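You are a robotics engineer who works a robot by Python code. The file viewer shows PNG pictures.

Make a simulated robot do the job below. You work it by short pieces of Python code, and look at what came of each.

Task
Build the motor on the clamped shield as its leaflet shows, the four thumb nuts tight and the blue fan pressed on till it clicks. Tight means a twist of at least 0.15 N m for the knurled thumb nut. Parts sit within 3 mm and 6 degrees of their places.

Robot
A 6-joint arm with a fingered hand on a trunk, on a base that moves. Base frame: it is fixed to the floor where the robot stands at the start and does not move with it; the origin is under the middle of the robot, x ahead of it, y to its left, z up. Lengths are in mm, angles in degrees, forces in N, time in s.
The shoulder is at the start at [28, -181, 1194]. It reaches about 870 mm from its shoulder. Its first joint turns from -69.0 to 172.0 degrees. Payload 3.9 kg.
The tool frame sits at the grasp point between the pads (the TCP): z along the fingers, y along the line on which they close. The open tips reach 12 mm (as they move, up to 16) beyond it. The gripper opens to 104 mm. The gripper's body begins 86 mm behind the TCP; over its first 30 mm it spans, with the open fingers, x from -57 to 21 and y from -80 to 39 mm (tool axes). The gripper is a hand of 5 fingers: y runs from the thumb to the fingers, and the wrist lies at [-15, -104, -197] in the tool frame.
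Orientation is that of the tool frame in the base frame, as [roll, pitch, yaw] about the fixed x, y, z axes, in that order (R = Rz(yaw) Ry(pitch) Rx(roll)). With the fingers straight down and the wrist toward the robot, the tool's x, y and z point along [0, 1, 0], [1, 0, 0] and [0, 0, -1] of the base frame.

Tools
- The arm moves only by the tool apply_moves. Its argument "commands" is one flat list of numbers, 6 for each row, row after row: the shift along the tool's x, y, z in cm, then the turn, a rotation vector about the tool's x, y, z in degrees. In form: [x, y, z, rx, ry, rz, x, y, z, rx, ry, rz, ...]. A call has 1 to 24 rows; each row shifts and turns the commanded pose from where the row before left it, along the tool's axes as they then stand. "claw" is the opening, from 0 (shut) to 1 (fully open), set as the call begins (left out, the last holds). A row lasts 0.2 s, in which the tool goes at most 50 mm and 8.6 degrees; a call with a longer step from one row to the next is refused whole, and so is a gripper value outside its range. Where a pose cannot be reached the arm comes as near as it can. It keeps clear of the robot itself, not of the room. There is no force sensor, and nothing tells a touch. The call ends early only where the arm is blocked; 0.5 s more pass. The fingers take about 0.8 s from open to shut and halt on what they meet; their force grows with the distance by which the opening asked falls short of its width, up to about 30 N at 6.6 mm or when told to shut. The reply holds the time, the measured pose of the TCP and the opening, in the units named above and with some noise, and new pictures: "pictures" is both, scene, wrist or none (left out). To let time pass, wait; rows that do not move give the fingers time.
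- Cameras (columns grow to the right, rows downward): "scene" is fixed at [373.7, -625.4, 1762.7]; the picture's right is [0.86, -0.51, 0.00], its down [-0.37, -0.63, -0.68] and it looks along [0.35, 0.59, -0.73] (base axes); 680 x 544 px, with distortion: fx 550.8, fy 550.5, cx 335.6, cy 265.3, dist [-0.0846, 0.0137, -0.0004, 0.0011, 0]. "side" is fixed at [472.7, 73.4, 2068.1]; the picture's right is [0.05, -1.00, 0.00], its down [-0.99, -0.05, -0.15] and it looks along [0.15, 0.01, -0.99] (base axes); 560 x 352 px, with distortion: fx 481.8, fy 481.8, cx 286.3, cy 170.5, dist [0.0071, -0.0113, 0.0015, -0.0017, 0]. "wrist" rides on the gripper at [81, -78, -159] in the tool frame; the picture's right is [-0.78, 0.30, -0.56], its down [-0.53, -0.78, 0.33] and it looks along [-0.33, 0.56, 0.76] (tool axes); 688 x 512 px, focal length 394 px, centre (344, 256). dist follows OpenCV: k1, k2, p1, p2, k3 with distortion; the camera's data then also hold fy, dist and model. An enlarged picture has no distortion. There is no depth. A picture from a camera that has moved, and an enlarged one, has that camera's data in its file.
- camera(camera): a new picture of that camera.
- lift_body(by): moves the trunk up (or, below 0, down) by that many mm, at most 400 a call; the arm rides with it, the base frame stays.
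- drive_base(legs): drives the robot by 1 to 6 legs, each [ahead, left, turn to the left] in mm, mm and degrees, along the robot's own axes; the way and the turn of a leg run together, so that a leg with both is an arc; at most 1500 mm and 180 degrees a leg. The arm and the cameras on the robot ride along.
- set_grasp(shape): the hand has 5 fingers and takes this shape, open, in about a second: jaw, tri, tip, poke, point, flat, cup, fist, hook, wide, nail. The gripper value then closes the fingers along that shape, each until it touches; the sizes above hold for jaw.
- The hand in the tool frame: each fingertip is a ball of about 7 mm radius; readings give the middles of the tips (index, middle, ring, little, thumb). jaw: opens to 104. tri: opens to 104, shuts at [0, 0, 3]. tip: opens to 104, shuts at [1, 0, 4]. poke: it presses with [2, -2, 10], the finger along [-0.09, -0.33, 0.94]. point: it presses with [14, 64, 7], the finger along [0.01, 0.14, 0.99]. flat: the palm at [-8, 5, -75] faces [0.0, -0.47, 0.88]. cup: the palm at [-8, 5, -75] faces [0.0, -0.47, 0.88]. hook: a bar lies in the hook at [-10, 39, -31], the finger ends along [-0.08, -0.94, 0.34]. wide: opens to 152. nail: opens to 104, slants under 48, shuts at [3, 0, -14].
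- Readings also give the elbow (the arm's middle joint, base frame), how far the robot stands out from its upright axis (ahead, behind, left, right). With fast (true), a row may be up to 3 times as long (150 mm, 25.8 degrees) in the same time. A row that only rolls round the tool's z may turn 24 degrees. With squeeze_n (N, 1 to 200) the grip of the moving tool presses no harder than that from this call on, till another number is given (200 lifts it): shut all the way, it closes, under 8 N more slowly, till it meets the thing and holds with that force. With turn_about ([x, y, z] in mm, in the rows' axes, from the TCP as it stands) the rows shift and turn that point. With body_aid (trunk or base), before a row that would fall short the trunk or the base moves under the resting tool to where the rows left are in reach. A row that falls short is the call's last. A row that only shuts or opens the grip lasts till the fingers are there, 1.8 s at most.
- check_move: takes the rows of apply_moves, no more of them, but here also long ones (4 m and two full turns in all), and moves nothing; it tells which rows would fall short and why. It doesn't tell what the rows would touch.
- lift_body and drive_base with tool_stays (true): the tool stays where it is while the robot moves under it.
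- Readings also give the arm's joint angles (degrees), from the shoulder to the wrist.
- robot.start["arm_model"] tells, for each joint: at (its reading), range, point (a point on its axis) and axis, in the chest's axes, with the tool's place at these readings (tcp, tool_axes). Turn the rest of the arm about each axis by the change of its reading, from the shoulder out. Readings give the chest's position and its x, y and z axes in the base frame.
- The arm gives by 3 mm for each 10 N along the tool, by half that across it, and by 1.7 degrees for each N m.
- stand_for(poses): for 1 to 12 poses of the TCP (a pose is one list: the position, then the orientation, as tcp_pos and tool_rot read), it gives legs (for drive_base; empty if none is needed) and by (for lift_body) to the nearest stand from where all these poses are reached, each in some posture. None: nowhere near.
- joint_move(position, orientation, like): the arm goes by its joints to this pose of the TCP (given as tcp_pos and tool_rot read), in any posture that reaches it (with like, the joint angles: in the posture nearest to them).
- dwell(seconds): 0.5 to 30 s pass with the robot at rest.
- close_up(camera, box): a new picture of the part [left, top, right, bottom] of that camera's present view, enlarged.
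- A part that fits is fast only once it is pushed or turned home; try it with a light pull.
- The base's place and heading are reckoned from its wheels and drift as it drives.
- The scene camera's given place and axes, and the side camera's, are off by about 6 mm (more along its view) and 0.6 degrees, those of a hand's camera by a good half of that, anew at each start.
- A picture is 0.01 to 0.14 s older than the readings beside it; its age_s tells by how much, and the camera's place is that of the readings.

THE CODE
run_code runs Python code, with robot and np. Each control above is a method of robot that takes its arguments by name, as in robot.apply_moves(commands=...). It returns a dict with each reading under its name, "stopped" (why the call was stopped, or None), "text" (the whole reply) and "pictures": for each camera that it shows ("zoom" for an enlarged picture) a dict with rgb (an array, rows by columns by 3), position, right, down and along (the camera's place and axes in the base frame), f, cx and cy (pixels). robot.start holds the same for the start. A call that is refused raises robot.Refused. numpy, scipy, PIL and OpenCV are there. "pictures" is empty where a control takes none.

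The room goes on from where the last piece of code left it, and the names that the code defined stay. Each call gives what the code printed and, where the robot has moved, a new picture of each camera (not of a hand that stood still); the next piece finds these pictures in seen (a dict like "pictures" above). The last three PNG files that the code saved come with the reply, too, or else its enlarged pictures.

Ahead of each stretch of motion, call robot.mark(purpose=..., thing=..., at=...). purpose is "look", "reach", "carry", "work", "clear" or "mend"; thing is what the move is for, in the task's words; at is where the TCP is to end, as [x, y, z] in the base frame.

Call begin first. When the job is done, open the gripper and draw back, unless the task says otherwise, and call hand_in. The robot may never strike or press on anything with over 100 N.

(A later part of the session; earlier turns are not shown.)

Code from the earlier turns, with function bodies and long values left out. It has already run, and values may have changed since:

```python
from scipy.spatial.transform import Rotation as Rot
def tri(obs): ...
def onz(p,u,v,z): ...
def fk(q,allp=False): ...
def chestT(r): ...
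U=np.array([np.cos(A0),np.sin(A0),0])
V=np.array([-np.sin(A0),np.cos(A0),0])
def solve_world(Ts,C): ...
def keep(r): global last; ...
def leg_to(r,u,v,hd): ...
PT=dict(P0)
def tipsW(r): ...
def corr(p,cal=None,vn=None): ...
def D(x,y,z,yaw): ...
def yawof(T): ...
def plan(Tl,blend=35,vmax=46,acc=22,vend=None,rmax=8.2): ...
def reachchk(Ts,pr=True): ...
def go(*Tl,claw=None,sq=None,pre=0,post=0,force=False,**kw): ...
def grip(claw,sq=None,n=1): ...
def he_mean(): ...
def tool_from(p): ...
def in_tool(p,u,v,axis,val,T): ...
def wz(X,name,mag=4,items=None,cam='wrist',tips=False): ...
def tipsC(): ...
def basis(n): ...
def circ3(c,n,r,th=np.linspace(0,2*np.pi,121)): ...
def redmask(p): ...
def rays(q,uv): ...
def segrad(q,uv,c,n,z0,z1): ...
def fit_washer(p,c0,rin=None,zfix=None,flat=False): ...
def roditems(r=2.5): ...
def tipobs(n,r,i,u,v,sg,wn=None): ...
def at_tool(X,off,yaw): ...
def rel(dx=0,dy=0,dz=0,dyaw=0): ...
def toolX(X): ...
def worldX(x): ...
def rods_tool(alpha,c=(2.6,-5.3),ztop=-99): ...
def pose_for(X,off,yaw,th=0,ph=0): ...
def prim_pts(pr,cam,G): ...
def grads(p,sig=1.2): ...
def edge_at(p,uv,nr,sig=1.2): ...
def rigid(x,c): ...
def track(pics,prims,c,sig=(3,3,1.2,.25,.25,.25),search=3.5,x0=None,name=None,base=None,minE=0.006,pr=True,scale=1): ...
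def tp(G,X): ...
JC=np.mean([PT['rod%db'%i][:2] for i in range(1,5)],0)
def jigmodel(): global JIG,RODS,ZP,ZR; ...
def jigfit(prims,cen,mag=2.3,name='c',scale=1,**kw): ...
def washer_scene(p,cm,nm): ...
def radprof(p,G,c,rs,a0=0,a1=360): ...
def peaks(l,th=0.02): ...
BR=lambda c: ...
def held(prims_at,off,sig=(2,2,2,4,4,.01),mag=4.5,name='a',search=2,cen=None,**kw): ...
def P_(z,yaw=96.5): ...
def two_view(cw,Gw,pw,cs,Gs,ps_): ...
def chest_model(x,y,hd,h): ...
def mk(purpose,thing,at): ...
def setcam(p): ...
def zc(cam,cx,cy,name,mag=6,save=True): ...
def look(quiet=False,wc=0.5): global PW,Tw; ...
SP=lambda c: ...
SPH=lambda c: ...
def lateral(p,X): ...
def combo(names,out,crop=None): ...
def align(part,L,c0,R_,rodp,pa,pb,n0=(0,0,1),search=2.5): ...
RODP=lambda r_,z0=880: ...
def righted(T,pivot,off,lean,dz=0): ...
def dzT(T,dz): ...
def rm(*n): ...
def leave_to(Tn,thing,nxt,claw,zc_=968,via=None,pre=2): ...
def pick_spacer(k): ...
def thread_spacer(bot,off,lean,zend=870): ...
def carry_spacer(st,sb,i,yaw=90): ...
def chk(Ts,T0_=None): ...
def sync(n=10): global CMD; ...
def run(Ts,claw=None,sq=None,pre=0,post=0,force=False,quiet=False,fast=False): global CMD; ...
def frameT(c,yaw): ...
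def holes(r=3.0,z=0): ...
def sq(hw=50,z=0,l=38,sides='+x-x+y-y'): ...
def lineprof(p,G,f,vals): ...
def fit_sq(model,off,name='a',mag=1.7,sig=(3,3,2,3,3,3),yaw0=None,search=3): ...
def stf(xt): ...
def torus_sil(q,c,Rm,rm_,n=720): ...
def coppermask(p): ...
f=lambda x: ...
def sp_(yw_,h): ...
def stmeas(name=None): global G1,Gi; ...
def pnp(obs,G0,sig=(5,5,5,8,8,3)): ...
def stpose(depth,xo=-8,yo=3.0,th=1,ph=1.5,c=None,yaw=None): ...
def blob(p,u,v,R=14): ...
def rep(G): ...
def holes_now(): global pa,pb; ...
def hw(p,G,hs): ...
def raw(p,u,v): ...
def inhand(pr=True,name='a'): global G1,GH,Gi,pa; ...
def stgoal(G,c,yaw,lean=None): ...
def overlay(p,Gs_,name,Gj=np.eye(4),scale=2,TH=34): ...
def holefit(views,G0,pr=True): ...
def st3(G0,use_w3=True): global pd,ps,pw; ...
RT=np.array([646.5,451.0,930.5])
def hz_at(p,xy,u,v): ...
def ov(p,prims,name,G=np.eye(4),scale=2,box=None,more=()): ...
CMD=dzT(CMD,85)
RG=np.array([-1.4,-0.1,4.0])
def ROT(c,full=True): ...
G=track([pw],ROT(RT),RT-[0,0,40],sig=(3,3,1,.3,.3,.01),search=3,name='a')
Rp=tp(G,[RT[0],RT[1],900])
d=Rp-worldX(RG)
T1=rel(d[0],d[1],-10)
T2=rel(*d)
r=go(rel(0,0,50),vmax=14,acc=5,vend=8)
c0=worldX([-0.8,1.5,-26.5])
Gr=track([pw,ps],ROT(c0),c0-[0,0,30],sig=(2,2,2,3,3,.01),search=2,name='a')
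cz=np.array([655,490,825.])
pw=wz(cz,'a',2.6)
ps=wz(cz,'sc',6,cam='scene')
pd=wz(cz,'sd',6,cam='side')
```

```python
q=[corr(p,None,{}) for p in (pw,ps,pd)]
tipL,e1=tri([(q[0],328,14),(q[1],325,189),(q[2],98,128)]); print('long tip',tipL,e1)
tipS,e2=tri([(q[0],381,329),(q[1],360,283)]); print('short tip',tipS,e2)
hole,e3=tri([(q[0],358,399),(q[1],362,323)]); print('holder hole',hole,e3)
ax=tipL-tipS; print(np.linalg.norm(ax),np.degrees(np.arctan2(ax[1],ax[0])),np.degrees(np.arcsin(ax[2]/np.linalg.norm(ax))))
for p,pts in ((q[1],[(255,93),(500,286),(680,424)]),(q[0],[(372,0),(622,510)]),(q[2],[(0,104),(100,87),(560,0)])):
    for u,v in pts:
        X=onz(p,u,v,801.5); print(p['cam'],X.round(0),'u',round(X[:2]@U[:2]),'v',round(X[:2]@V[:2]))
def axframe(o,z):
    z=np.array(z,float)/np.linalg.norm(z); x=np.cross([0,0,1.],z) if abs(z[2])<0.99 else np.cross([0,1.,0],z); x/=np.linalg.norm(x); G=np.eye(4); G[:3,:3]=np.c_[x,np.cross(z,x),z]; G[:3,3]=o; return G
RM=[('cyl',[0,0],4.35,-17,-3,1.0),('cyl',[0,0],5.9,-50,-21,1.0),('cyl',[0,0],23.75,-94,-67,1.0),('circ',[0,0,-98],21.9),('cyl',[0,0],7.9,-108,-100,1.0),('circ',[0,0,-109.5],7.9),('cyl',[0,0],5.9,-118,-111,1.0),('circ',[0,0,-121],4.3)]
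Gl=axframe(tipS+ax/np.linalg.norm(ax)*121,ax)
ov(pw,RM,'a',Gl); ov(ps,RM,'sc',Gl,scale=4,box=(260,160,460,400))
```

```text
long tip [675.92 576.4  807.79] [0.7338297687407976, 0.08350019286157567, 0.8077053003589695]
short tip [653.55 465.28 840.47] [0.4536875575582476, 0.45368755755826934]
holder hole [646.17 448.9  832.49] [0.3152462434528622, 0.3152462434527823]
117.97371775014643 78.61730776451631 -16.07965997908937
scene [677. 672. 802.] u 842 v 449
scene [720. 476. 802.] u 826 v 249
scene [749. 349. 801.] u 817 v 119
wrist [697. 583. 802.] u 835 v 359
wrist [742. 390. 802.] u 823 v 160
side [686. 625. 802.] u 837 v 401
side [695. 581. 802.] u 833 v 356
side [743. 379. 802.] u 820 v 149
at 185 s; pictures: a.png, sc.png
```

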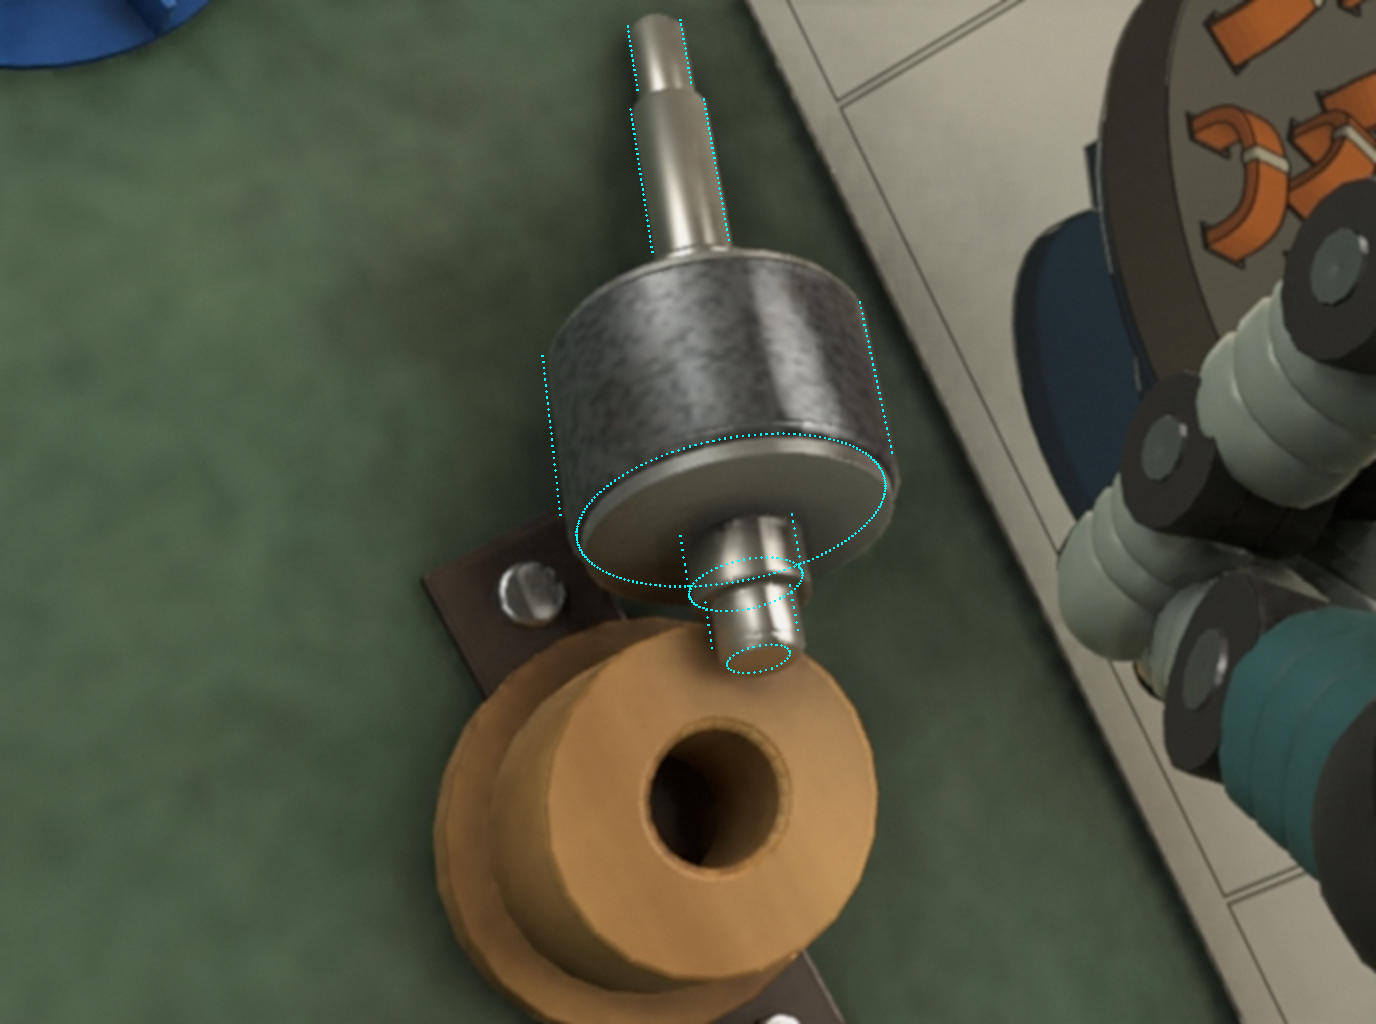

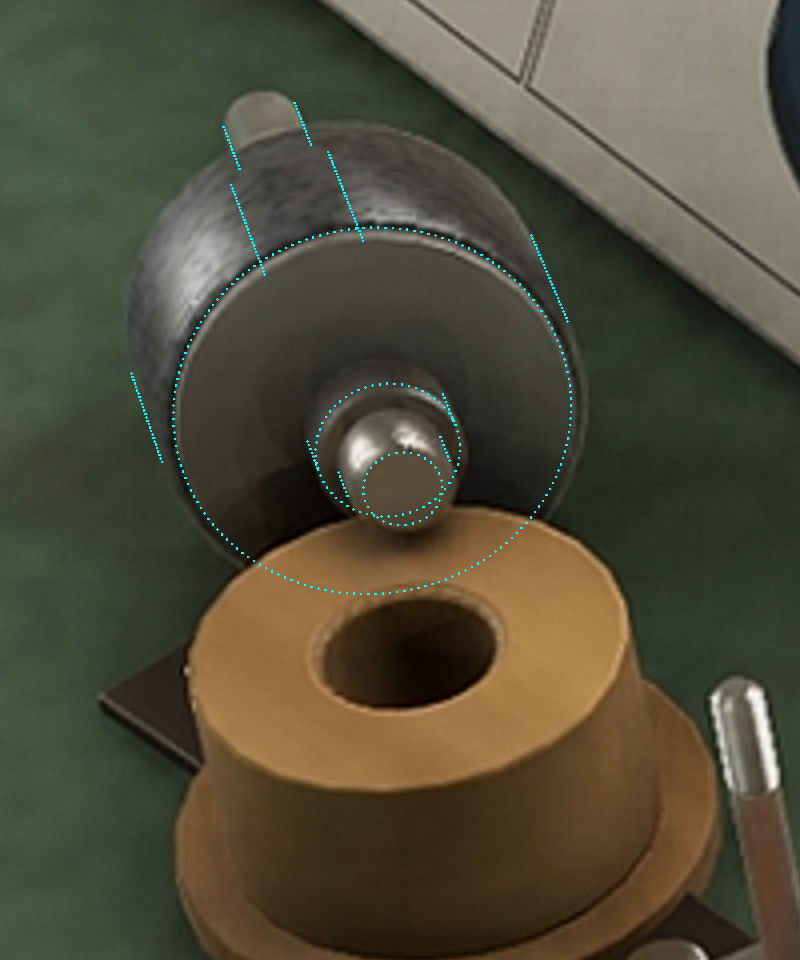

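```python
def full(cam):
    p=dict(robot.camera(camera=cam)['pictures'][cam]); p['cam']=cam; return p
fs,fd=full('scene'),full('side')
X,e=tri([(corr(fs,None,{}),326,133),(corr(fd,None,{}),188,36)]); print('leaflet top right',X,e,'u',X[:2]@U[:2],'v',X[:2]@V[:2])
LEAN=(X[:2]@U[:2]-817)/(X[2]-801); print('lean',np.degrees(np.arctan(LEAN)))
RM=[('cyl',[0,0],4.35,-17,-3,1.0),('cyl',[0,0],5.9,-50,-21,1.0),('cyl',[0,0],23.75,-94,-68,1.0),('circ',[0,0,-99.5],21.5),('cyl',[0,0],7.9,-110,-102,1.0),('cyl',[0,0],5.9,-119,-113,1.0)]
Gl=track([pw,ps],RM,tp(Gl,[0,0,-80]),base=Gl,sig=(2,2,2,2,2,2),search=0,name='a'); rm('a1')
print('body centre',tp(Gl,[0,0,-81.5]),'axis',Gl[:3,2])
HS=np.array([[-38,15,-42,24],[-18,10,-100,35],[-18,-40,-110,42],[-15,-70,-125,45],[-15,-104,-165,50],[-15,-127,-190,50],[81,-78,-159,25],[50,-92,-165,25],[8,45,-35,12],[-9,48,-35,12],[0,-45,-25,13]],float)
def clear(T,Ps=None,jigtop=939):
    P=HS[:,:3]@T[:3,:3].T+T[:3,3]; r=HS[:,3]
    if Ps is not None:
        e,w=Ps[2],Ps[4]; P=np.r_[P,[e+(w-e)*t for t in np.linspace(0,1,7)]]; r=np.r_[r,[48]*7]
    u=P[:,:2]@U[:2]; v=P[:,:2]@V[:2]
    cb=np.where(u>501-r,P[:,2]-801-r,999)
    dj=np.hypot(np.maximum(np.linalg.norm(P[:,:2]-JC,axis=1)-62,0),np.maximum(P[:,2]-jigtop,0))-r
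    cl=np.where((v>60)&(v<520)&(P[:,2]<1110),(817+(v-119)*0.076+(P[:,2]-801)*LEAN-u)/np.hypot(1,LEAN)-r,999)
    df=np.hypot(np.maximum(np.linalg.norm(P[:,:2]-PT['fan'][:2],axis=1)-37,0),np.maximum(P[:,2]-826,0))-r
    return np.array([cb.min(),dj.min(),cl.min(),df.min()])
def grt(beta,s=1,t0=2.0,s0=-1.5):
    """tool pose in the rotor's frame: axis at beta from the tool's -z toward s*x"""
    b=np.radians(beta); a=np.array([s*np.sin(b),0,-np.cos(b)]); t=np.array([s*np.cos(b),0,np.sin(b)])
    o=a*s0+t*t0; x=np.cross(t,a) ; R=np.c_[np.cross(-t,a),-t,a]   # rotor y points to the hand
    G=np.eye(4); G[:3,:3]=R; G[:3,3]=o+a*81.5; return np.linalg.inv(G)
def RZ(d): T=np.eye(4); T[:3,:3]=Rot.from_euler('z',d,degrees=True).as_matrix(); return T
Gl0=axframe(Gl[:3,3],Gl[:3,2]); print(Gl0.round(2))
HOLD=np.array([646.3,449.5,831.]); Gh=frameT(np.array([HOLD[0],HOLD[1],930.5]),0)
Cn=chestT(last)
def ev(Ts,C):
    Q,m,sv,Ps=solve_world(np.array(Ts),C); return Q,m,sv,np.array([clear(T,P) for T,P in zip(Ts,Ps)])
for hd,h in ((28.4,140),(45,140),(60,140),(60,40),(75,40)):
    C=chest_model(72.2,284.8,hd,h); print('heading',hd,'trunk',h)
    for beta in (55,70):
        Ts=[Gl0@RZ(psi)@grt(beta) for psi in (-25,0,25)]; Q,m,sv,c=ev(Ts,C)
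        for i in range(3): print('  pick',beta,(-25,0,25)[i],Q[i].round(0),round(m[i]),round(sv[i]),c[i].round(0))
```

```text
leaflet top right [ 907.32  289.   1063.9 ] [2.7395164920007193, 2.739516492000827] u 952.0999524072283 v 16.077409542981787
lean 27.19800484786515
   fit [ 0.1   0.43  0.95 -0.66  0.13  0.  ] sd [0.1  0.14 0.23 0.45 1.88 0.58] pts 270 / 668 mad 0.184
body centre [661.14 502.91 830.49] axis [ 0.19  0.94 -0.29]
[[ -0.98   0.06   0.19 676.54]
 [  0.2    0.28   0.94 579.42]
 [  0.     0.96  -0.29 807.01]
 [  0.     0.     0.     1.  ]]
heading 28.4 trunk 140
Traceback (most recent call last):
  File "code125", line 30, in ev
    Q,m,sv,Ps=solve_world(np.array(Ts),C); return Q,m,sv,np.array([clear(T,P) for T,P in zip(Ts,Ps)])
              ~~~~~~~~~~~^^^^^^^^^^^^^^^^
  File "code20", line 10, in solve_world
    Q,e,sv,Ps=bik(Tc,GQf[j],20)
              ~~~^^^^^^^^^^^^^^
  File "code14", line 16, in bik
    R,p,Ps,As=bfk(Q)
              ~~~^^^
  File "code14", line 7, in bfk
    Ps.append(R@pts[i]+t); As.append(R@axn[i])
              ~^~~~~~~
ValueError: matmul: Input operand 1 has a mismatch in its core dimension 0, with gufunc signature (n?,k),(k,m?)->(n?,m?) (size 2 is different from 3)
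at 185 s; pictures: a.png
```

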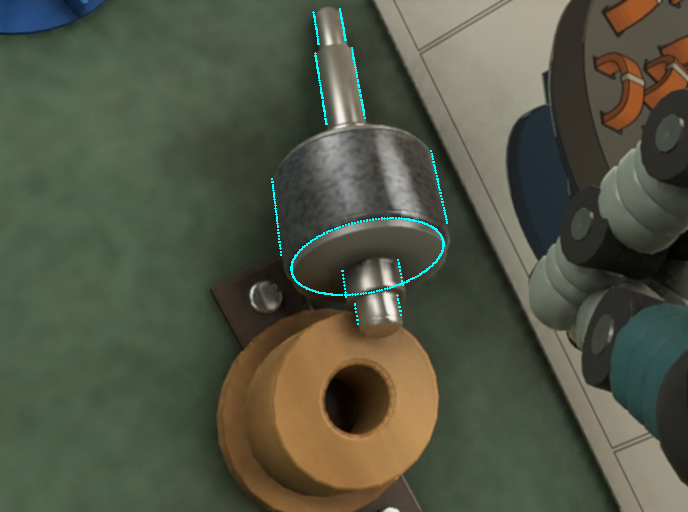

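```python
pts=np.array(robot.start['arm_model']['point'],float)
T_=chestT(last)@(lambda a:a[0] if isinstance(a,tuple) else a)(fk(np.array(last['joint angles'],float))); print(T_[:3,3],last['tcp_pos'])
for hd,h in ((28.4,140),(45,140),(60,140),(60,40),(75,40)):
    C=chest_model(72.2,284.8,hd,h); print('heading',hd,'trunk',h)
    for beta in (55,70):
        Ts=[Gl0@RZ(psi)@grt(beta) for psi in (-25,0,25)]; Q,m,sv,c=ev(Ts,C)
        for i in range(3): print('  pick',beta,(-25,0,25)[i],Q[i].round(0),round(m[i]),round(sv[i]),c[i].round(0))
print((Gl0@grt(65)).round(2))
```

```text
[646.02 451.33 955.58] [647.2, 448.0, 954.4]
heading 28.4 trunk 140
  pick 55 -25 [ 75. -23.   0.   2. -84. -88. 112.] -99 4 [  2. 182.  25.  10.]
  pick 55 0 [ 88. -23.   0.   2. -61. -73.  91.] -99 2 [ 33. 182.   7.  40.]
  pick 55 25 [ 69. -20.   0.   2. -43. -82.  55.] -99 22 [ 14. 180.  -9.  55.]
  pick 70 -25 [ 68. -23.   0.   2. -89. -78. 114.] -99 4 [ 18. 167.  32.  24.]
  pick 70 0 [ 80. -23.   0.   2. -60. -66.  92.] -99 2 [ 38. 167.  12.  47.]
  pick 70 25 [ 54. -17.   0.  17. -38. -82.  55.] -99 3 [ 21. 166.  -3.  61.]
heading 45 trunk 140
  pick 55 -25 [ 72. -12.   0.   2. -78. -87. 109.] -99 4 [  2. 182.  25.  10.]
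  pick 55 0 [ 80. -10.   0.   2. -58. -76.  86.] -99 2 [ 33. 182.   7.  40.]
  pick 55 25 [ 53.  -6.   0.  17. -36. -89.  48.] -99 3 [ 14. 180.  -9.  55.]
  pick 70 -25 [ 60. -11.   0.   2. -82. -78. 106.] -99 4 [ 18. 167.  32.  24.]
  pick 70 0 [ 71.  -9.   0.   2. -56. -69.  87.] -99 1 [ 38. 167.  12.  47.]
  pick 70 25 [ 55.  -4.   0.  17. -28. -86.  55.] -99 5 [ 21. 166.  -3.  61.]
heading 60 trunk 140
  pick 55 -25 [ 63.  -0.   0.   2. -72. -87. 102.] -99 4 [  2. 182.  25.  10.]
  pick 55 0 [ 69.   3.   0.   2. -53. -77.  81.] -99 1 [ 33. 182.   7.  40.]
  pick 55 25 [ 57.   7.   0.   2. -27. -88.  50.] -99 18 [ 14. 180.  -9.  55.]
  pick 70 -25 [ 53.   0.   0.   2. -73. -78. 103.] -99 3 [ 18. 167.  32.  24.]
  pick 70 0 [ 53.   4.   0.   2. -46. -78.  75.] -99 0 [ 38. 167.  12.  47.]
  pick 70 25 [ 59.   9.   0.   2. -21. -83.  56.] -99 15 [ 21. 166.  -3.  61.]
heading 60 trunk 40
  pick 55 -25 [ 45.   0.   0.  22. -74. -98.  70.] 17 34 [  2. 182.  25.  10.]
  pick 55 0 [ 56.   3.   0.  14. -51. -98.  57.] 12 19 [ 33. 182.   7.  40.]
  pick 55 25 [  60.    8.    0.   17.  -29. -105.   42.] -99 5 [ 14. 180.  -9.  55.]
  pick 70 -25 [ 32.   0.   0.  51. -70. -92.  64.] 23 76 [ 18. 167.  32.  24.]
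  pick 70 0 [  42.    5.    0.   48.  -45. -101.   52.] 14 71 [ 38. 167.  12.  47.]
  pick 70 25 [  57.   11.    0.   27.  -21. -104.   48.] 11 31 [ 21. 166.  -3.  61.]
heading 75 trunk 40
  pick 55 -25 [  29.   14.    0.   47.  -61. -105.   61.] 10 69 [  2. 170.  25.  10.]
  pick 55 0 [  36.   19.    0.   47.  -38. -111.   49.] 4 65 [ 33. 161.   7.  40.]
  pick 55 25 [-66. 147.   0.  57. 142. -72.  62.] -99 42 [ 14. 180.  -9.  55.]
  pick 70 -25 [  19.   15.    0.   67.  -54. -102.   63.] 13 94 [ 18. 150.  32.  24.]
  pick 70 0 [  27.   22.    0.   67.  -28. -112.   54.] 3 86 [ 38. 123.  12.  47.]
  pick 70 25 [  36.   29.    0.   56.   -2. -115.   51.] -99 60 [ 21. 115.  -3.  61.]
[[  0.15   0.98  -0.13 661.54]
 [  0.73  -0.2   -0.65 504.89]
 [ -0.67   0.    -0.75 831.98]
 [  0.     0.     0.     1.  ]]
at 185 s; pictures: none, as the robot has not moved
```

```python
def clear(T,Ps=None,jigtop=939):
    P=HS[:,:3]@T[:3,:3].T+T[:3,3]; r=HS[:,3]
    if Ps is not None:
        e,w=Ps[2],Ps[4]; P=np.r_[P,[e+(w-e)*t for t in np.linspace(0,1,7)]]; r=np.r_[r,[48]*7]
    u=P[:,:2]@U[:2]; v=P[:,:2]@V[:2]
    cb=np.where(u>501-r,P[:,2]-801-r,999)
    dj=np.hypot(np.maximum(np.linalg.norm(P[:,:2]-JC,axis=1)-62,0),np.maximum(P[:,2]-jigtop,0))-r
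    cl=np.where((v>-40)&(v<520)&(P[:,2]<1110),(817+(v-119)*0.076+(P[:,2]-801)*0.53-u)/np.hypot(1,0.53)-r,999)
    df=np.hypot(np.maximum(np.linalg.norm(P[:,:2]-PT['fan'][:2],axis=1)-37,0),np.maximum(P[:,2]-826,0))-r
    return np.array([cb.min(),dj.min(),cl.min(),df.min()])
GAM=np.arange(-180,180,15)
print('place: azimuth of the hand from the holder =gamma+90')
for beta in (60,70):
    print(beta,[(int(g+90),int(clear(Gh@RZ(g)@grt(beta)).min())) for g in GAM])
for bx,by in ((72.2,284.8),(55,342),(38,400),(15,476)):
  for hd in (45,60,75):
    for h in (-60,40,140):
        C=chest_model(bx,by,hd,h); out=[]
        for beta in (60,70):
            Ts=[Gl0@RZ(psi)@grt(beta) for psi in (-12,)]; Q,m,sv,c=ev(Ts,C)
            Tp=[Gh@RZ(g)@grt(beta) for g in GAM]; Q2,m2,sv2,c2=ev(Tp,C)
            ok=[int(g+90) for g,a,b,d in zip(GAM,m2,sv2,c2) if a>5 and b>30 and d.min()>8]
            out.append(f'b{beta} pick m{m[0]:.0f} sv{sv[0]:.0f} q2 {Q[0,1]:.0f} place {ok}')
        print((bx,by),hd,h,' | '.join(out))
```

```text
place: azimuth of the hand from the holder =gamma+90
60 [(-90, -30), (-75, -50), (-60, -50), (-45, -41), (-30, 3), (-15, -7), (0, -45), (15, -78), (30, -100), (45, -109), (60, -106), (75, -90), (90, -62), (105, -24), (120, 13), (135, 13), (150, 13), (165, 13), (180, 13), (195, 13), (210, 13), (225, 13), (240, 10), (255, 5)]
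70 [(-90, -35), (-75, -50), (-60, -50), (-45, -34), (-30, -7), (-15, -28), (0, -70), (15, -103), (30, -124), (45, -133), (60, -127), (75, -109), (90, -78), (105, -38), (120, 4), (135, 4), (150, 4), (165, 4), (180, 4), (195, 4), (210, 4), (225, 4), (240, 4), (255, 0)]
(72.2, 284.8) 45 -60 b60 pick m10 sv56 q2 -13 place [165, 180, 195, 210, 225, 240] | b70 pick m10 sv76 q2 -13 place []
(72.2, 284.8) 45 40 b60 pick m-99 sv3 q2 -12 place [195, 210, 225, 240] | b70 pick m11 sv41 q2 -12 place []
(72.2, 284.8) 45 140 b60 pick m-99 sv3 q2 -11 place [225] | b70 pick m-99 sv3 q2 -10 place []
(72.2, 284.8) 60 -60 b60 pick m7 sv86 q2 2 place [180, 195, 210, 225, 240] | b70 pick m9 sv100 q2 3 place []
(72.2, 284.8) 60 40 b60 pick m17 sv52 q2 1 place [195, 210, 225, 240] | b70 pick m18 sv76 q2 2 place []
(72.2, 284.8) 60 140 b60 pick m-99 sv2 q2 1 place [] | b70 pick m-99 sv2 q2 2 place []
(72.2, 284.8) 75 -60 b60 pick m-99 sv101 q2 21 place [210] | b70 pick m-99 sv101 q2 23 place []
(72.2, 284.8) 75 40 b60 pick m7 sv79 q2 17 place [210] | b70 pick m8 sv93 q2 18 place []
(72.2, 284.8) 75 140 b60 pick m7 sv11 q2 13 place [] | b70 pick m23 sv58 q2 14 place []
(55, 342) 45 -60 b60 pick m14 sv78 q2 -9 place [165, 180, 195, 210, 225, 240] | b70 pick m14 sv92 q2 -9 place []
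(55, 342) 45 40 b60 pick m16 sv40 q2 -7 place [180, 195, 210, 225, 240] | b70 pick m16 sv67 q2 -7 place []
(55, 342) 45 140 b60 pick m-99 sv3 q2 -7 place [225] | b70 pick m-99 sv3 q2 -6 place []
(55, 342) 60 -60 b60 pick m7 sv101 q2 8 place [195, 210, 225] | b70 pick m8 sv110 q2 9 place []
(55, 342) 60 40 b60 pick m16 sv74 q2 6 place [180, 195, 210, 225, 240] | b70 pick m18 sv91 q2 7 place []
(55, 342) 60 140 b60 pick m-99 sv2 q2 5 place [] | b70 pick m29 sv50 q2 6 place []
(55, 342) 75 -60 b60 pick m-99 sv94 q2 29 place [] | b70 pick m-99 sv80 q2 33 place []
(55, 342) 75 40 b60 pick m5 sv90 q2 23 place [] | b70 pick m6 sv93 q2 25 place []
(55, 342) 75 140 b60 pick m21 sv51 q2 17 place [] | b70 pick m22 sv75 q2 19 place []
(38, 400) 45 -60 b60 pick m17 sv92 q2 -3 place [165, 180, 195, 210, 225, 240] | b70 pick m19 sv103 q2 -3 place []
(38, 400) 45 40 b60 pick m20 sv65 q2 -3 place [180, 195, 210, 225, 240] | b70 pick m21 sv83 q2 -2 place []
(38, 400) 45 140 b60 pick m-99 sv3 q2 -2 place [210, 225] | b70 pick m20 sv33 q2 -2 place []
(38, 400) 60 -60 b60 pick m6 sv108 q2 15 place [195] | b70 pick m6 sv108 q2 18 place []
(38, 400) 60 40 b60 pick m16 sv88 q2 12 place [180, 195, 210] | b70 pick m17 sv99 q2 14 place []
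(38, 400) 60 140 b60 pick m26 sv41 q2 9 place [] | b70 pick m31 sv69 q2 11 place []
(38, 400) 75 -60 b60 pick m-99 sv70 q2 40 place [] | b70 pick m-99 sv45 q2 48 place []
(38, 400) 75 40 b60 pick m4 sv87 q2 30 place [] | b70 pick m5 sv79 q2 34 place []
(38, 400) 75 140 b60 pick m20 sv67 q2 22 place [] | b70 pick m21 sv82 q2 25 place []
(15, 476) 45 -60 b60 pick m18 sv103 q2 6 place [165, 180, 195, 210] | b70 pick m19 sv109 q2 7 place []
(15, 476) 45 40 b60 pick m27 sv81 q2 5 place [165, 180, 195, 210, 225] | b70 pick m29 sv93 q2 6 place []
(15, 476) 45 140 b60 pick m14 sv24 q2 4 place [] | b70 pick m28 sv59 q2 5 place []
(15, 476) 60 -60 b60 pick m4 sv97 q2 27 place [] | b70 pick m3 sv81 q2 32 place []
(15, 476) 60 40 b60 pick m16 sv94 q2 21 place [] | b70 pick m17 sv96 q2 24 place []
(15, 476) 60 140 b60 pick m30 sv62 q2 16 place [] | b70 pick m32 sv81 q2 18 place []
(15, 476) 75 -60 b60 pick m-99 sv6 q2 80 place [] | b70 pick m-99 sv8 q2 67 place []
(15, 476) 75 40 b60 pick m4 sv66 q2 42 place [] | b70 pick m7 sv48 q2 50 place []
(15, 476) 75 140 b60 pick m21 sv75 q2 30 place [] | b70 pick m22 sv81 q2 33 place []
at 185 s; pictures: none, as the robot has not moved
```

```python
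def gsh(beta=50,dtop=29):
    """tool pose in the rotor's frame for the slanted shaft grip (hand leans to its +x)"""
    b=np.radians(beta); a=np.array([-np.sin(b),0,-np.cos(b)]); o=np.array([-0.15,1.0,4.0])
    x=np.array([np.cos(b),0,-np.sin(b)]); G=np.eye(4); G[:3,:3]=np.c_[x,np.cross(a,x),a]; G[:3,3]=o+a*dtop; return np.linalg.inv(G)
YY=np.arange(30,220,10)
def okrow(Tf,C,zs,jt=939,cm=8,idx=(0,1,2,3)):
    ok=np.ones(len(YY),bool)
    for z in zs:
        Ts=np.array([Tf(y,z) for y in YY]); Q,m,sv,Ps=solve_world(Ts,C); c=np.array([clear(T,P,jt)[list(idx)].min() for T,P in zip(Ts,Ps)])
        ok&=(m>4)&(sv>30)&(c>cm)&(Q[:,1]>0)
    return ''.join('#' if b else '.' for b in ok)
print(' '*30,'30     100       200')
for bx,by,hd,h in ((55,342,60,40),(38,400,50,40),(38,400,60,40),(38,400,55,80),(15,476,45,40),(15,476,52,60),(-10,430,52,20),(0,380,55,20)):
    C=chest_model(bx,by,hd,h); print((bx,by,hd,h),'u',round(np.array([bx,by])@U[:2]))
    print('   holder slant  ',' '*12,okrow(lambda y,z:frameT(np.array([*HOLD[:2],z]),y)@gsh(),C,(930.5,1035)))
    print('   jig slant     ',' '*12,okrow(lambda y,z:frameT(np.array([*JC,z]),y)@gsh(),C,(963,1035),idx=(0,2,3)))
    print('   top shield    ',' '*12,okrow(lambda y,z:D(*PT['top'][:2],z,y),C,(822,960),idx=(2,)))
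    print('   fan           ',' '*12,okrow(lambda y,z:D(*PT['fan'][:2],z,y),C,(822,960),idx=(2,)))
    print('   jig upright   ',' '*12,okrow(lambda y,z:D(*JC,z,y),C,(935,995),idx=(2,)))
    Q,m,sv,c=ev([Gl0@RZ(-12)@grt(62)],C); Tp=[Gh@RZ(g)@grt(62) for g in GAM]; Q2,m2,sv2,c2=ev(Tp,C)
    print('   pick',Q[0].round(0),round(m[0]),round(sv[0]),'place',[(int(g+90),int(qq[1]),int(a)) for g,a,b,d,qq in zip(GAM,m2,sv2,c2,Q2) if a>5 and b>30 and d.min()>8])
```

```text
30     100       200
(55, 342, 60, 40) u 151
   holder slant                .........#.........
   jig slant                   ...................
   top shield                  ..................#
   fan                         ......#############
   jig upright                 ...................
   pick [ 33.   7.   0.  53. -57. -99.  51.] 16 78 place [(195, 8, 10), (210, 13, 13), (225, 22, 13), (240, 35, 5)]
(38, 400, 50, 40) u 151
   holder slant                ......#######......
   jig slant                   ...................
   top shield                  ...............####
   fan                         ........###########
   jig upright                 ...................
   pick [ 34.   2.   0.  53. -62. -92.  48.] 23 77 place [(180, 2, 8), (195, 6, 14), (210, 12, 18), (225, 21, 19), (240, 34, 13)]
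(38, 400, 60, 40) u 151
   holder slant                ...................
   jig slant                   ...................
   top shield                  ...................
   fan                         .......############
   jig upright                 ...................
   pick [ 25.  12.   0.  64. -52. -99.  47.] 16 90 place [(195, 17, 7), (210, 24, 6)]
(38, 400, 55, 80) u 151
   holder slant                ......#..#.........
   jig slant                   ...................
   top shield                  .........##.......#
   fan                         .....##############
   jig upright                 ...................
   pick [ 30.   6.   0.  48. -58. -91.  55.] 24 71 place [(195, 10, 5), (210, 16, 7), (225, 24, 5)]
(15, 476, 45, 40) u 151
   holder slant                .....#######.......
   jig slant                   ...................
   top shield                  ..................#
   fan                         ......#############
   jig upright                 ...................
   pick [ 30.   5.   0.  58. -60. -87.  43.] 28 84 place [(180, 8, 10), (195, 13, 15), (210, 21, 16), (225, 32, 12)]
(15, 476, 52, 60) u 151
   holder slant                .......#...........
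   jig slant                   ...................
   top shield                  ...................
   fan                         .....##############
   jig upright                 ...................
   pick [ 24.  12.   0.  61. -53. -90.  47.] 25 87 place [(195, 19, 5)]
(-10, 430, 52, 20) u 114
   holder slant                ......######.......
   jig slant                   ...................
   top shield                  ...................
   fan                         .....##############
   jig upright                 ...................
   pick [ 34.  10.   0.  55. -56. -91.  44.] 24 79 place [(180, 13, 9), (195, 18, 14), (210, 26, 14), (225, 38, 9)]
(0, 380, 55, 20) u 109
   holder slant                ......######.......
   jig slant                   ...................
   top shield                  ..................#
   fan                         ....###############
   jig upright                 ...................
   pick [ 38.   9.   0.  48. -57. -93.  48.] 22 71 place [(180, 10, 8), (195, 14, 14), (210, 20, 17), (225, 31, 14)]
at 185 s; pictures: none, as the robot has not moved
```

```python
YY=np.arange(50,200,10)
sets={'hs':([frameT(np.array([*HOLD[:2],z]),y)@gsh() for z in (930.5,1030) for y in YY],(0,1,2,3)),
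      'js':([frameT(np.array([*JC,z]),y)@gsh() for z in (963,1035) for y in YY],(0,2,3)),
      'top':([D(*PT['top'][:2],z,y) for z in (822,900) for y in YY],(2,)),
      'fan':([D(*PT['fan'][:2],z,y) for z in (822,900) for y in YY],(2,)),
      'ju':([D(*JC,z,y) for z in (935,990) for y in YY],(2,))}
pre={k:np.array([clear(T)[list(ix)].min()>8 for T in Ts]) for k,(Ts,ix) in sets.items()}
GP=[90,105,120,135,150]; Tpp=np.array([Gl0@RZ(-12)@grt(62)]+[Gh@RZ(g)@grt(62) for g in GP])
ALL=np.concatenate([Tpp]+[np.array(v[0]) for v in sets.values()])
def evs(u,v,hd,h):
    B=u*U[:2]+v*V[:2]; C=chest_model(B[0],B[1],hd,h); Q,m,sv,Ps=solve_world(ALL,C); ok=(m>5)&(sv>30)&(Q[:,1]>1); o={'pick':bool(ok[0]),'place':[g+90 for g,b in zip(GP,ok[1:6]) if b]}; i=6
    for k,(Ts,ix) in sets.items():
        a=(ok[i:i+len(Ts)]&pre[k]).reshape(2,-1).all(0); o[k]=YY[a]; i+=len(Ts)
    return o
fr=lambda a:(f'{a[0]}-{a[-1]}' if len(a) else '-')
import time; t0=time.time()
for u in (90,150,200):
  for v in (330,420,510,600):
    for hd in (10,25,40):
        a=evs(u,v,hd,20); b=evs(u,v,hd,145)
        if a['pick'] or b['pick']: print((u,v,hd),'low:',a['pick'],a['place'],*[k+':'+fr(a[k]) for k in sets],'| high:',b['pick'],b['place'],*[k+':'+fr(b[k]) for k in sets])
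print(time.time()-t0)
b=evs(151,252,28.4,140); print(b)
```

```text
(90, 510, 40) low: True [180, 195, 210, 225] hs:60-150 js:80-80 top:80-190 fan:60-190 ju:- | high: False [] hs:90-190 js:50-110 top:80-190 fan:60-180 ju:-
(90, 600, 40) low: True [180, 195, 210] hs:60-130 js:50-70 top:70-80 fan:50-190 ju:- | high: False [] hs:80-160 js:60-90 top:50-190 fan:50-170 ju:-
(150, 510, 40) low: True [180, 195, 210, 225] hs:80-130 js:- top:90-110 fan:80-190 ju:- | high: False [] hs:70-160 js:- top:100-190 fan:90-190 ju:-
(150, 600, 40) low: True [180, 195] hs:70-110 js:- top:- fan:60-190 ju:- | high: True [] hs:70-140 js:50-70 top:50-190 fan:50-190 ju:-
(200, 510, 40) low: True [180, 195, 210] hs:110-130 js:- top:- fan:100-190 ju:- | high: True [] hs:70-150 js:- top:110-190 fan:100-190 ju:-
(200, 600, 40) low: True [180] hs:100-100 js:- top:- fan:70-190 ju:- | high: True [] hs:60-130 js:- top:50-120 fan:50-190 ju:-
3.7672040462493896
{'pick': False, 'place': [], 'hs': array([], dtype=int64), 'js': array([170, 180, 190]), 'top': array([], dtype=int64), 'fan': array([], dtype=int64), 'ju': array([ 90, 100, 110, 120, 130, 140, 150, 160, 170, 180, 190])}
at 185 s; pictures: none, as the robot has not moved
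```

```python
t0=time.time()
for u in (30,70,110):
  for v in (440,490,540,590):
    for hd in (30,37,44):
        a=evs(u,v,hd,0); b=evs(u,v,hd,150)
        if a['pick'] and len(a['place']): print((u,v,hd),'low:',a['place'],*[k+':'+fr(a[k]) for k in ('hs','js','ju')],'| high:',*[k+':'+fr(b[k]) for k in sets])
print(time.time()-t0)
B=90*U[:2]+510*V[:2]; C=chest_model(B[0],B[1],40,145)
for y in (50,70,90,110,130):
    for z in (935,990):
        Q,m,sv,Ps=solve_world(np.array([D(*JC,z,y)]),C); print(y,z,Q[0].round(0),m.round(0),sv.round(0))
```

```text
(30, 540, 44) low: [180, 195, 210, 225] hs:80-140 js:50-80 ju:- | high: hs:100-190 js:70-110 top:50-190 fan:70-140 ju:50-50
(30, 590, 44) low: [180, 195, 210, 225] hs:80-130 js:60-80 ju:- | high: hs:100-190 js:80-90 top:50-190 fan:60-140 ju:-
(70, 440, 44) low: [180, 195, 210, 225, 240] hs:70-160 js:- ju:- | high: hs:90-190 js:50-100 top:100-190 fan:80-170 ju:50-180
(70, 490, 37) low: [180, 195, 210, 225, 240] hs:70-180 js:60-100 ju:180-180 | high: hs:100-190 js:60-130 top:100-190 fan:100-160 ju:50-160
(70, 490, 44) low: [180, 195, 210, 225] hs:70-140 js:- ju:- | high: hs:90-190 js:60-90 top:50-190 fan:50-170 ju:-
(70, 540, 37) low: [180, 195, 210, 225, 240] hs:70-160 js:50-90 ju:- | high: hs:100-190 js:70-120 top:60-190 fan:60-160 ju:50-140
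(70, 540, 44) low: [180, 195, 210, 225] hs:60-120 js:- ju:- | high: hs:90-170 js:60-80 top:50-190 fan:50-170 ju:-
(70, 590, 30) low: [180, 195, 210, 225, 240] hs:80-190 js:50-100 ju:50-140 | high: hs:100-190 js:80-180 top:60-190 fan:70-140 ju:50-120
(70, 590, 37) low: [180, 195, 210, 225] hs:70-140 js:50-80 ju:- | high: hs:100-190 js:70-110 top:50-190 fan:50-150 ju:50-60
(70, 590, 44) low: [180, 195] hs:60-110 js:50-60 ju:- | high: hs:90-150 js:60-80 top:50-190 fan:50-160 ju:-
(110, 440, 44) low: [180, 195, 210, 225, 240] hs:80-150 js:- ju:- | high: hs:80-190 js:90-100 top:110-190 fan:100-190 ju:-
(110, 490, 37) low: [180, 195, 210, 225, 240] hs:70-160 js:- ju:- | high: hs:80-190 js:70-120 top:110-190 fan:110-180 ju:50-180
(110, 490, 44) low: [180, 195, 210, 225] hs:80-130 js:- ju:- | high: hs:80-170 js:- top:80-190 fan:50-190 ju:-
(110, 540, 37) low: [180, 195, 210, 225] hs:60-140 js:80-80 ju:- | high: hs:80-190 js:50-110 top:80-190 fan:70-180 ju:-
(110, 540, 44) low: [180, 195, 210] hs:70-120 js:- ju:- | high: hs:80-150 js:50-80 top:50-190 fan:50-190 ju:-
(110, 590, 30) low: [180, 195, 210, 225, 240] hs:60-160 js:50-90 ju:- | high: hs:90-190 js:60-120 top:70-190 fan:80-160 ju:50-140
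(110, 590, 37) low: [180, 195, 210, 225] hs:60-130 js:60-70 ju:- | high: hs:80-170 js:60-90 top:50-190 fan:50-170 ju:-
(110, 590, 44) low: [180, 195] hs:70-110 js:- ju:- | high: hs:80-140 js:50-60 top:50-190 fan:50-180 ju:-
2.443213701248169
50 935 [ -9.  56.   0.  90.  19. -77.  87.] [38.] [50.]
50 990 [-20.  74.   0.  99.  33. -76. 100.] [39.] [13.]
70 935 [-26.  70.   0.  94.  28. -56.  85.] [40.] [27.]
70 990 [-32.  85.   0. 102.  41. -55.  92.] [-99.] [23.]
90 935 [-45.  87.   0.  92.  32. -27.  85.] [-99.] [13.]
90 990 [-20.  73.   0. 103.  53. -51.  51.] [-99.] [10.]
110 935 [-51.  93.   0.  88.  55.  -7.  53.] [-99.] [2.]
110 990 [-22.  78.   0.  98.  71. -38.  23.] [-99.] [9.]
130 935 [-40.  94.   0.  79. 131. -17. -38.] [-99.] [7.]
130 990 [-44. 104.   0.  71. 161. -25. -58.] [-99.] [1.]
at 185 s; pictures: none, as the robot has not moved
```

```python
for st in ((85,520,35.5),(80,500,37),(100,570,33)):
    for h in (0,35,70,105,150):
        a=evs(*st,h); print(st,h,a['pick'],a['place'],*[k+':'+fr(a[k]) for k in sets])
def emu(Ts,u,v,hd,h):
    B=u*U[:2]+v*V[:2]; M=chestT(last)@np.linalg.inv(chest_model(B[0],B[1],hd,h)); return chk([M@T for T in Ts])['text'].split('\n')[0]
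st=(85,520,35.5)
Tpk=Gl0@RZ(-12)@grt(62); back=lambda T,d:T@np.array([[1,0,0,0],[0,1,0,0],[0,0,1,-d],[0,0,0,1.]])
Tpl=Gh@RZ(120)@grt(62)
for h in (0,35):
    print(h,emu([D(600,600,950,140),dzT(back(Tpk,50),30),Tpk,dzT(Tpk,70),D(640,480,930,100),dzT(Tpl,50),Tpl],*st,h))
for h in (105,150):
  for y in (100,110,120):
    hs=frameT(np.array([*HOLD[:2],930.5]),y)@gsh(); js=frameT(np.array([*JC,963]),100)@gsh()
    print(h,y,emu([D(600,600,1000,140),dzT(hs,50),hs,dzT(hs,105),dzT(js,75),js],*st,h))
```

```text
(85, 520, 35.5) 0 True [180, 195, 210, 225, 240] hs:70-160 js:60-100 top:90-190 fan:90-190 ju:-
(85, 520, 35.5) 35 True [180, 195, 210, 225, 240] hs:70-180 js:50-100 top:90-190 fan:90-190 ju:-
(85, 520, 35.5) 70 False [195, 210, 225] hs:80-190 js:50-100 top:90-190 fan:90-190 ju:-
(85, 520, 35.5) 105 False [210] hs:80-190 js:50-110 top:90-190 fan:90-180 ju:50-160
(85, 520, 35.5) 150 False [] hs:90-190 js:60-120 top:90-190 fan:90-160 ju:50-160
(80, 500, 37) 0 True [180, 195, 210, 225, 240] hs:70-170 js:70-100 top:100-190 fan:90-190 ju:-
(80, 500, 37) 35 True [180, 195, 210, 225, 240] hs:70-180 js:60-100 top:100-190 fan:90-190 ju:-
(80, 500, 37) 70 False [195, 210, 225] hs:80-190 js:50-100 top:100-190 fan:90-190 ju:180-180
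(80, 500, 37) 105 False [210] hs:80-190 js:50-110 top:100-190 fan:90-180 ju:50-170
(80, 500, 37) 150 False [] hs:90-190 js:60-120 top:100-190 fan:90-160 ju:50-160
(100, 570, 33) 0 True [180, 195, 210, 225, 240] hs:60-150 js:50-90 top:70-190 fan:70-190 ju:-
(100, 570, 33) 35 True [180, 195, 210, 225] hs:70-160 js:50-90 top:70-190 fan:70-190 ju:-
(100, 570, 33) 70 False [180, 195, 210] hs:70-190 js:50-90 top:70-190 fan:70-190 ju:-
(100, 570, 33) 105 False [195, 210] hs:80-190 js:50-110 top:70-190 fan:70-180 ju:50-50
(100, 570, 33) 150 False [] hs:90-190 js:60-120 top:70-190 fan:70-160 ju:50-140
0 every row is in reach
35 every row is in reach
105 100 every row is in reach
105 110 every row is in reach
105 120 every row is in reach
150 100 every row is in reach
150 110 every row is in reach
150 120 every row is in reach
at 185 s; pictures: scene, wrist, side
```

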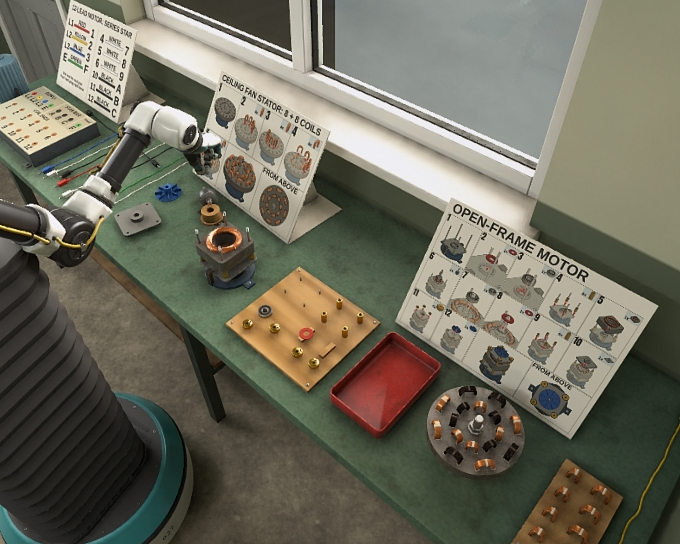

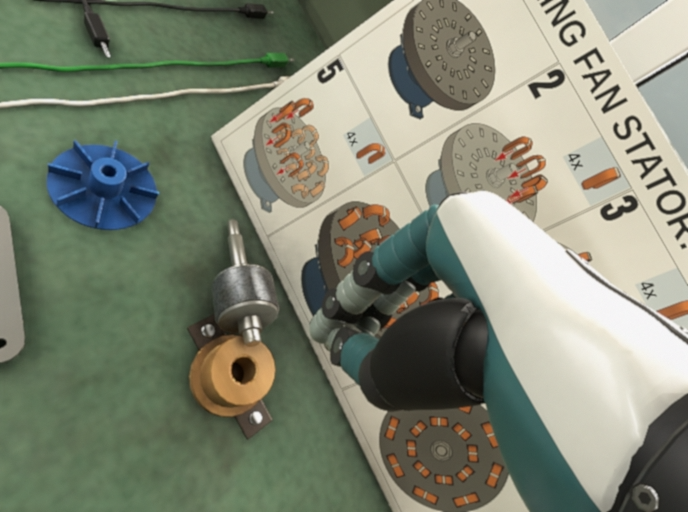

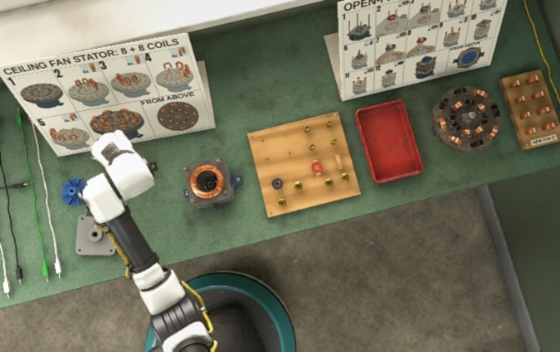

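```python
mk('mend','rotor',Tpk[:3,3])
def baseT(r):
    x,y,h=r['robot x, y, heading']; B=RZ(h); B[:2,3]=x,y; return B
def drive_to(u,v,hd,**kw):
    global CMD
    B0=baseT(last); leg=leg_to(last,u,v,hd); print(leg)
    r=keep(robot.drive_base(legs=[leg],**kw)); print(r['stopped'],r['time'],r['robot x, y, heading'],r['tcp_pos'],r['tool_rot'])
    if not kw.get('tool_stays'): CMD=baseT(r)@np.linalg.inv(B0)@CMD
    return r
r=drive_to(85,520,35.5)
r=keep(robot.lift_body(by=-110,tool_stays=True)); print(r['text'])
print(CMD[:3,3],yawof(CMD)); sync(); look()
```

```text
[6.814896538598663, 276.0593651760368, 7.100000000000001]
None 187.8 [-69.5, 517.2, 35.7] [483.7, 752.6, 952.4] [178.3, 0.1, 147.2]
time: 190.2
tcp_pos: [483.7, 753.4, 954.4]
tool_rot: [178.3, 0.1, 147.2]
gripper_width: 0.1
shape: tri
fingertips: [[8.6, -0.1, 2.8], [-10.0, 3.8, 1.7], [-25.6, -3.3, -66.2], [-37.0, -5.7, -70.2], [-0.2, 0.3, -0.7]]
joint angles: [37.5, -10.5, 0.0, 97.4, 2.5, -95.5, -17.2]
elbow: [191.9, 554.0, 978.1]
trunk travel left (down, up): [-330.0, 127.0]
robot x, y, heading: [-69.4, 517.1, 35.7]
stands out: [633.0, 291.0, 284.0, 284.0]
chest position: [-79.5, 505.9, 1228.7]
chest axes: [[0.81, 0.5848, -0.0436], [-0.5853, 0.8108, 0.0015], [0.0362, 0.0243, 0.999]]
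[480.59 753.37 953.09] 147.29336822196146
   sync [ 3.09 -0.47 -0.21]
   read-cmd [-0.9  0.1  1.2] rot [ 0.01  0.34 -0.15]
at 190 s; pictures: scene, wrist, side
```

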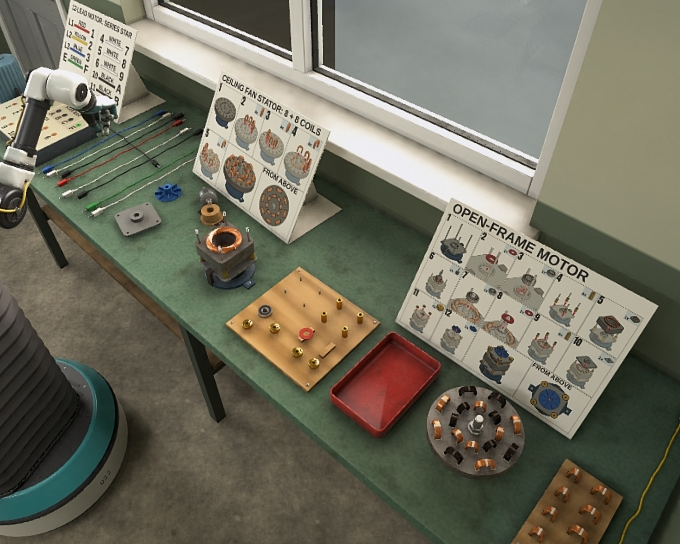

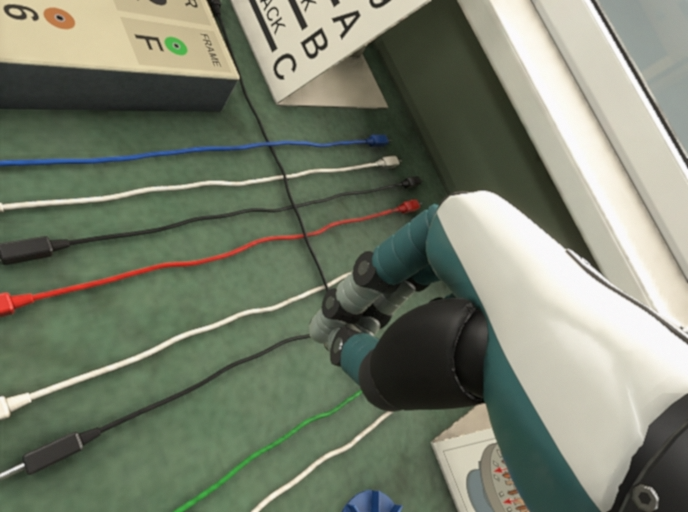

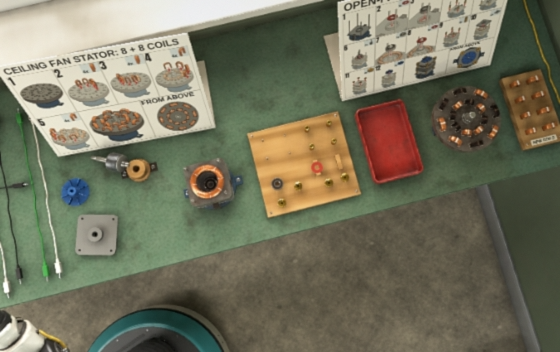

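```python
cb=tp(Gl,[0,0,-81.5])
ps=wz(cb,'sc',6,cam='scene'); pd=wz(cb,'sd',6,cam='side')
Gl=track([pd,ps],RM,cb,base=Gl0,sig=(2,2,2,2,2,2),search=0,name='sd',scale=2); rm('sd1','sc')
Gl0=axframe(Gl[:3,3],Gl[:3,2]); print('body centre',tp(Gl,[0,0,-81.5]),'axis',Gl[:3,2])
Tpk=Gl0@RZ(-12)@grt(62); Tpre=dzT(back(Tpk,50),14)
Ts=plan([CMD,dzT(back(Tpk,85),45),Tpre],blend=25,vend=10)
Q,m,sv,c=ev(Ts,chestT(last)); print(len(Ts),c.min(0).round(),m.min(),sv.min())
r=run(Ts,claw=0.68); print(r['fingertips'],r['joint angles']); look()
pw=wz(cb,'a',2.0); ov(pw,RM,'a',Gl0)
```

```text
fit [-0.05 -0.54 -3.31 -5.71  1.01 -0.49] sd [0.08 0.19 0.32 0.57 1.85 0.68] pts 203 / 668 mad 0.257
body centre [661.09 502.38 827.19] axis [ 0.19  0.9  -0.38]
15 [ 66. 219.  29.  44.] 4.586392283530426 10.286552332172828
rows 15 margin (np.float64(4.6060681136845245), array([660., 544., 873.]), 69, array([ 62.,   1.,   0.,   7., -71., -76.,  55.])) sv 10 jump 17.6
Traceback (most recent call last):
  File "code133", line 8, in <module>
    r=run(Ts,claw=0.68); print(r['fingertips'],r['joint angles']); look()
  File "code76", line 17, in run
    if (sv<15 or ck!='every row is in reach') and not force: reachchk(Ts); raise RuntimeError('reach: '+ck)
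                                                                           ^^^^^^^^^^^^^^^^^^^^^^^^^^^^^^^^
RuntimeError: reach: every row is in reach
at 190 s; pictures: scene, wrist, side, sd.png
```

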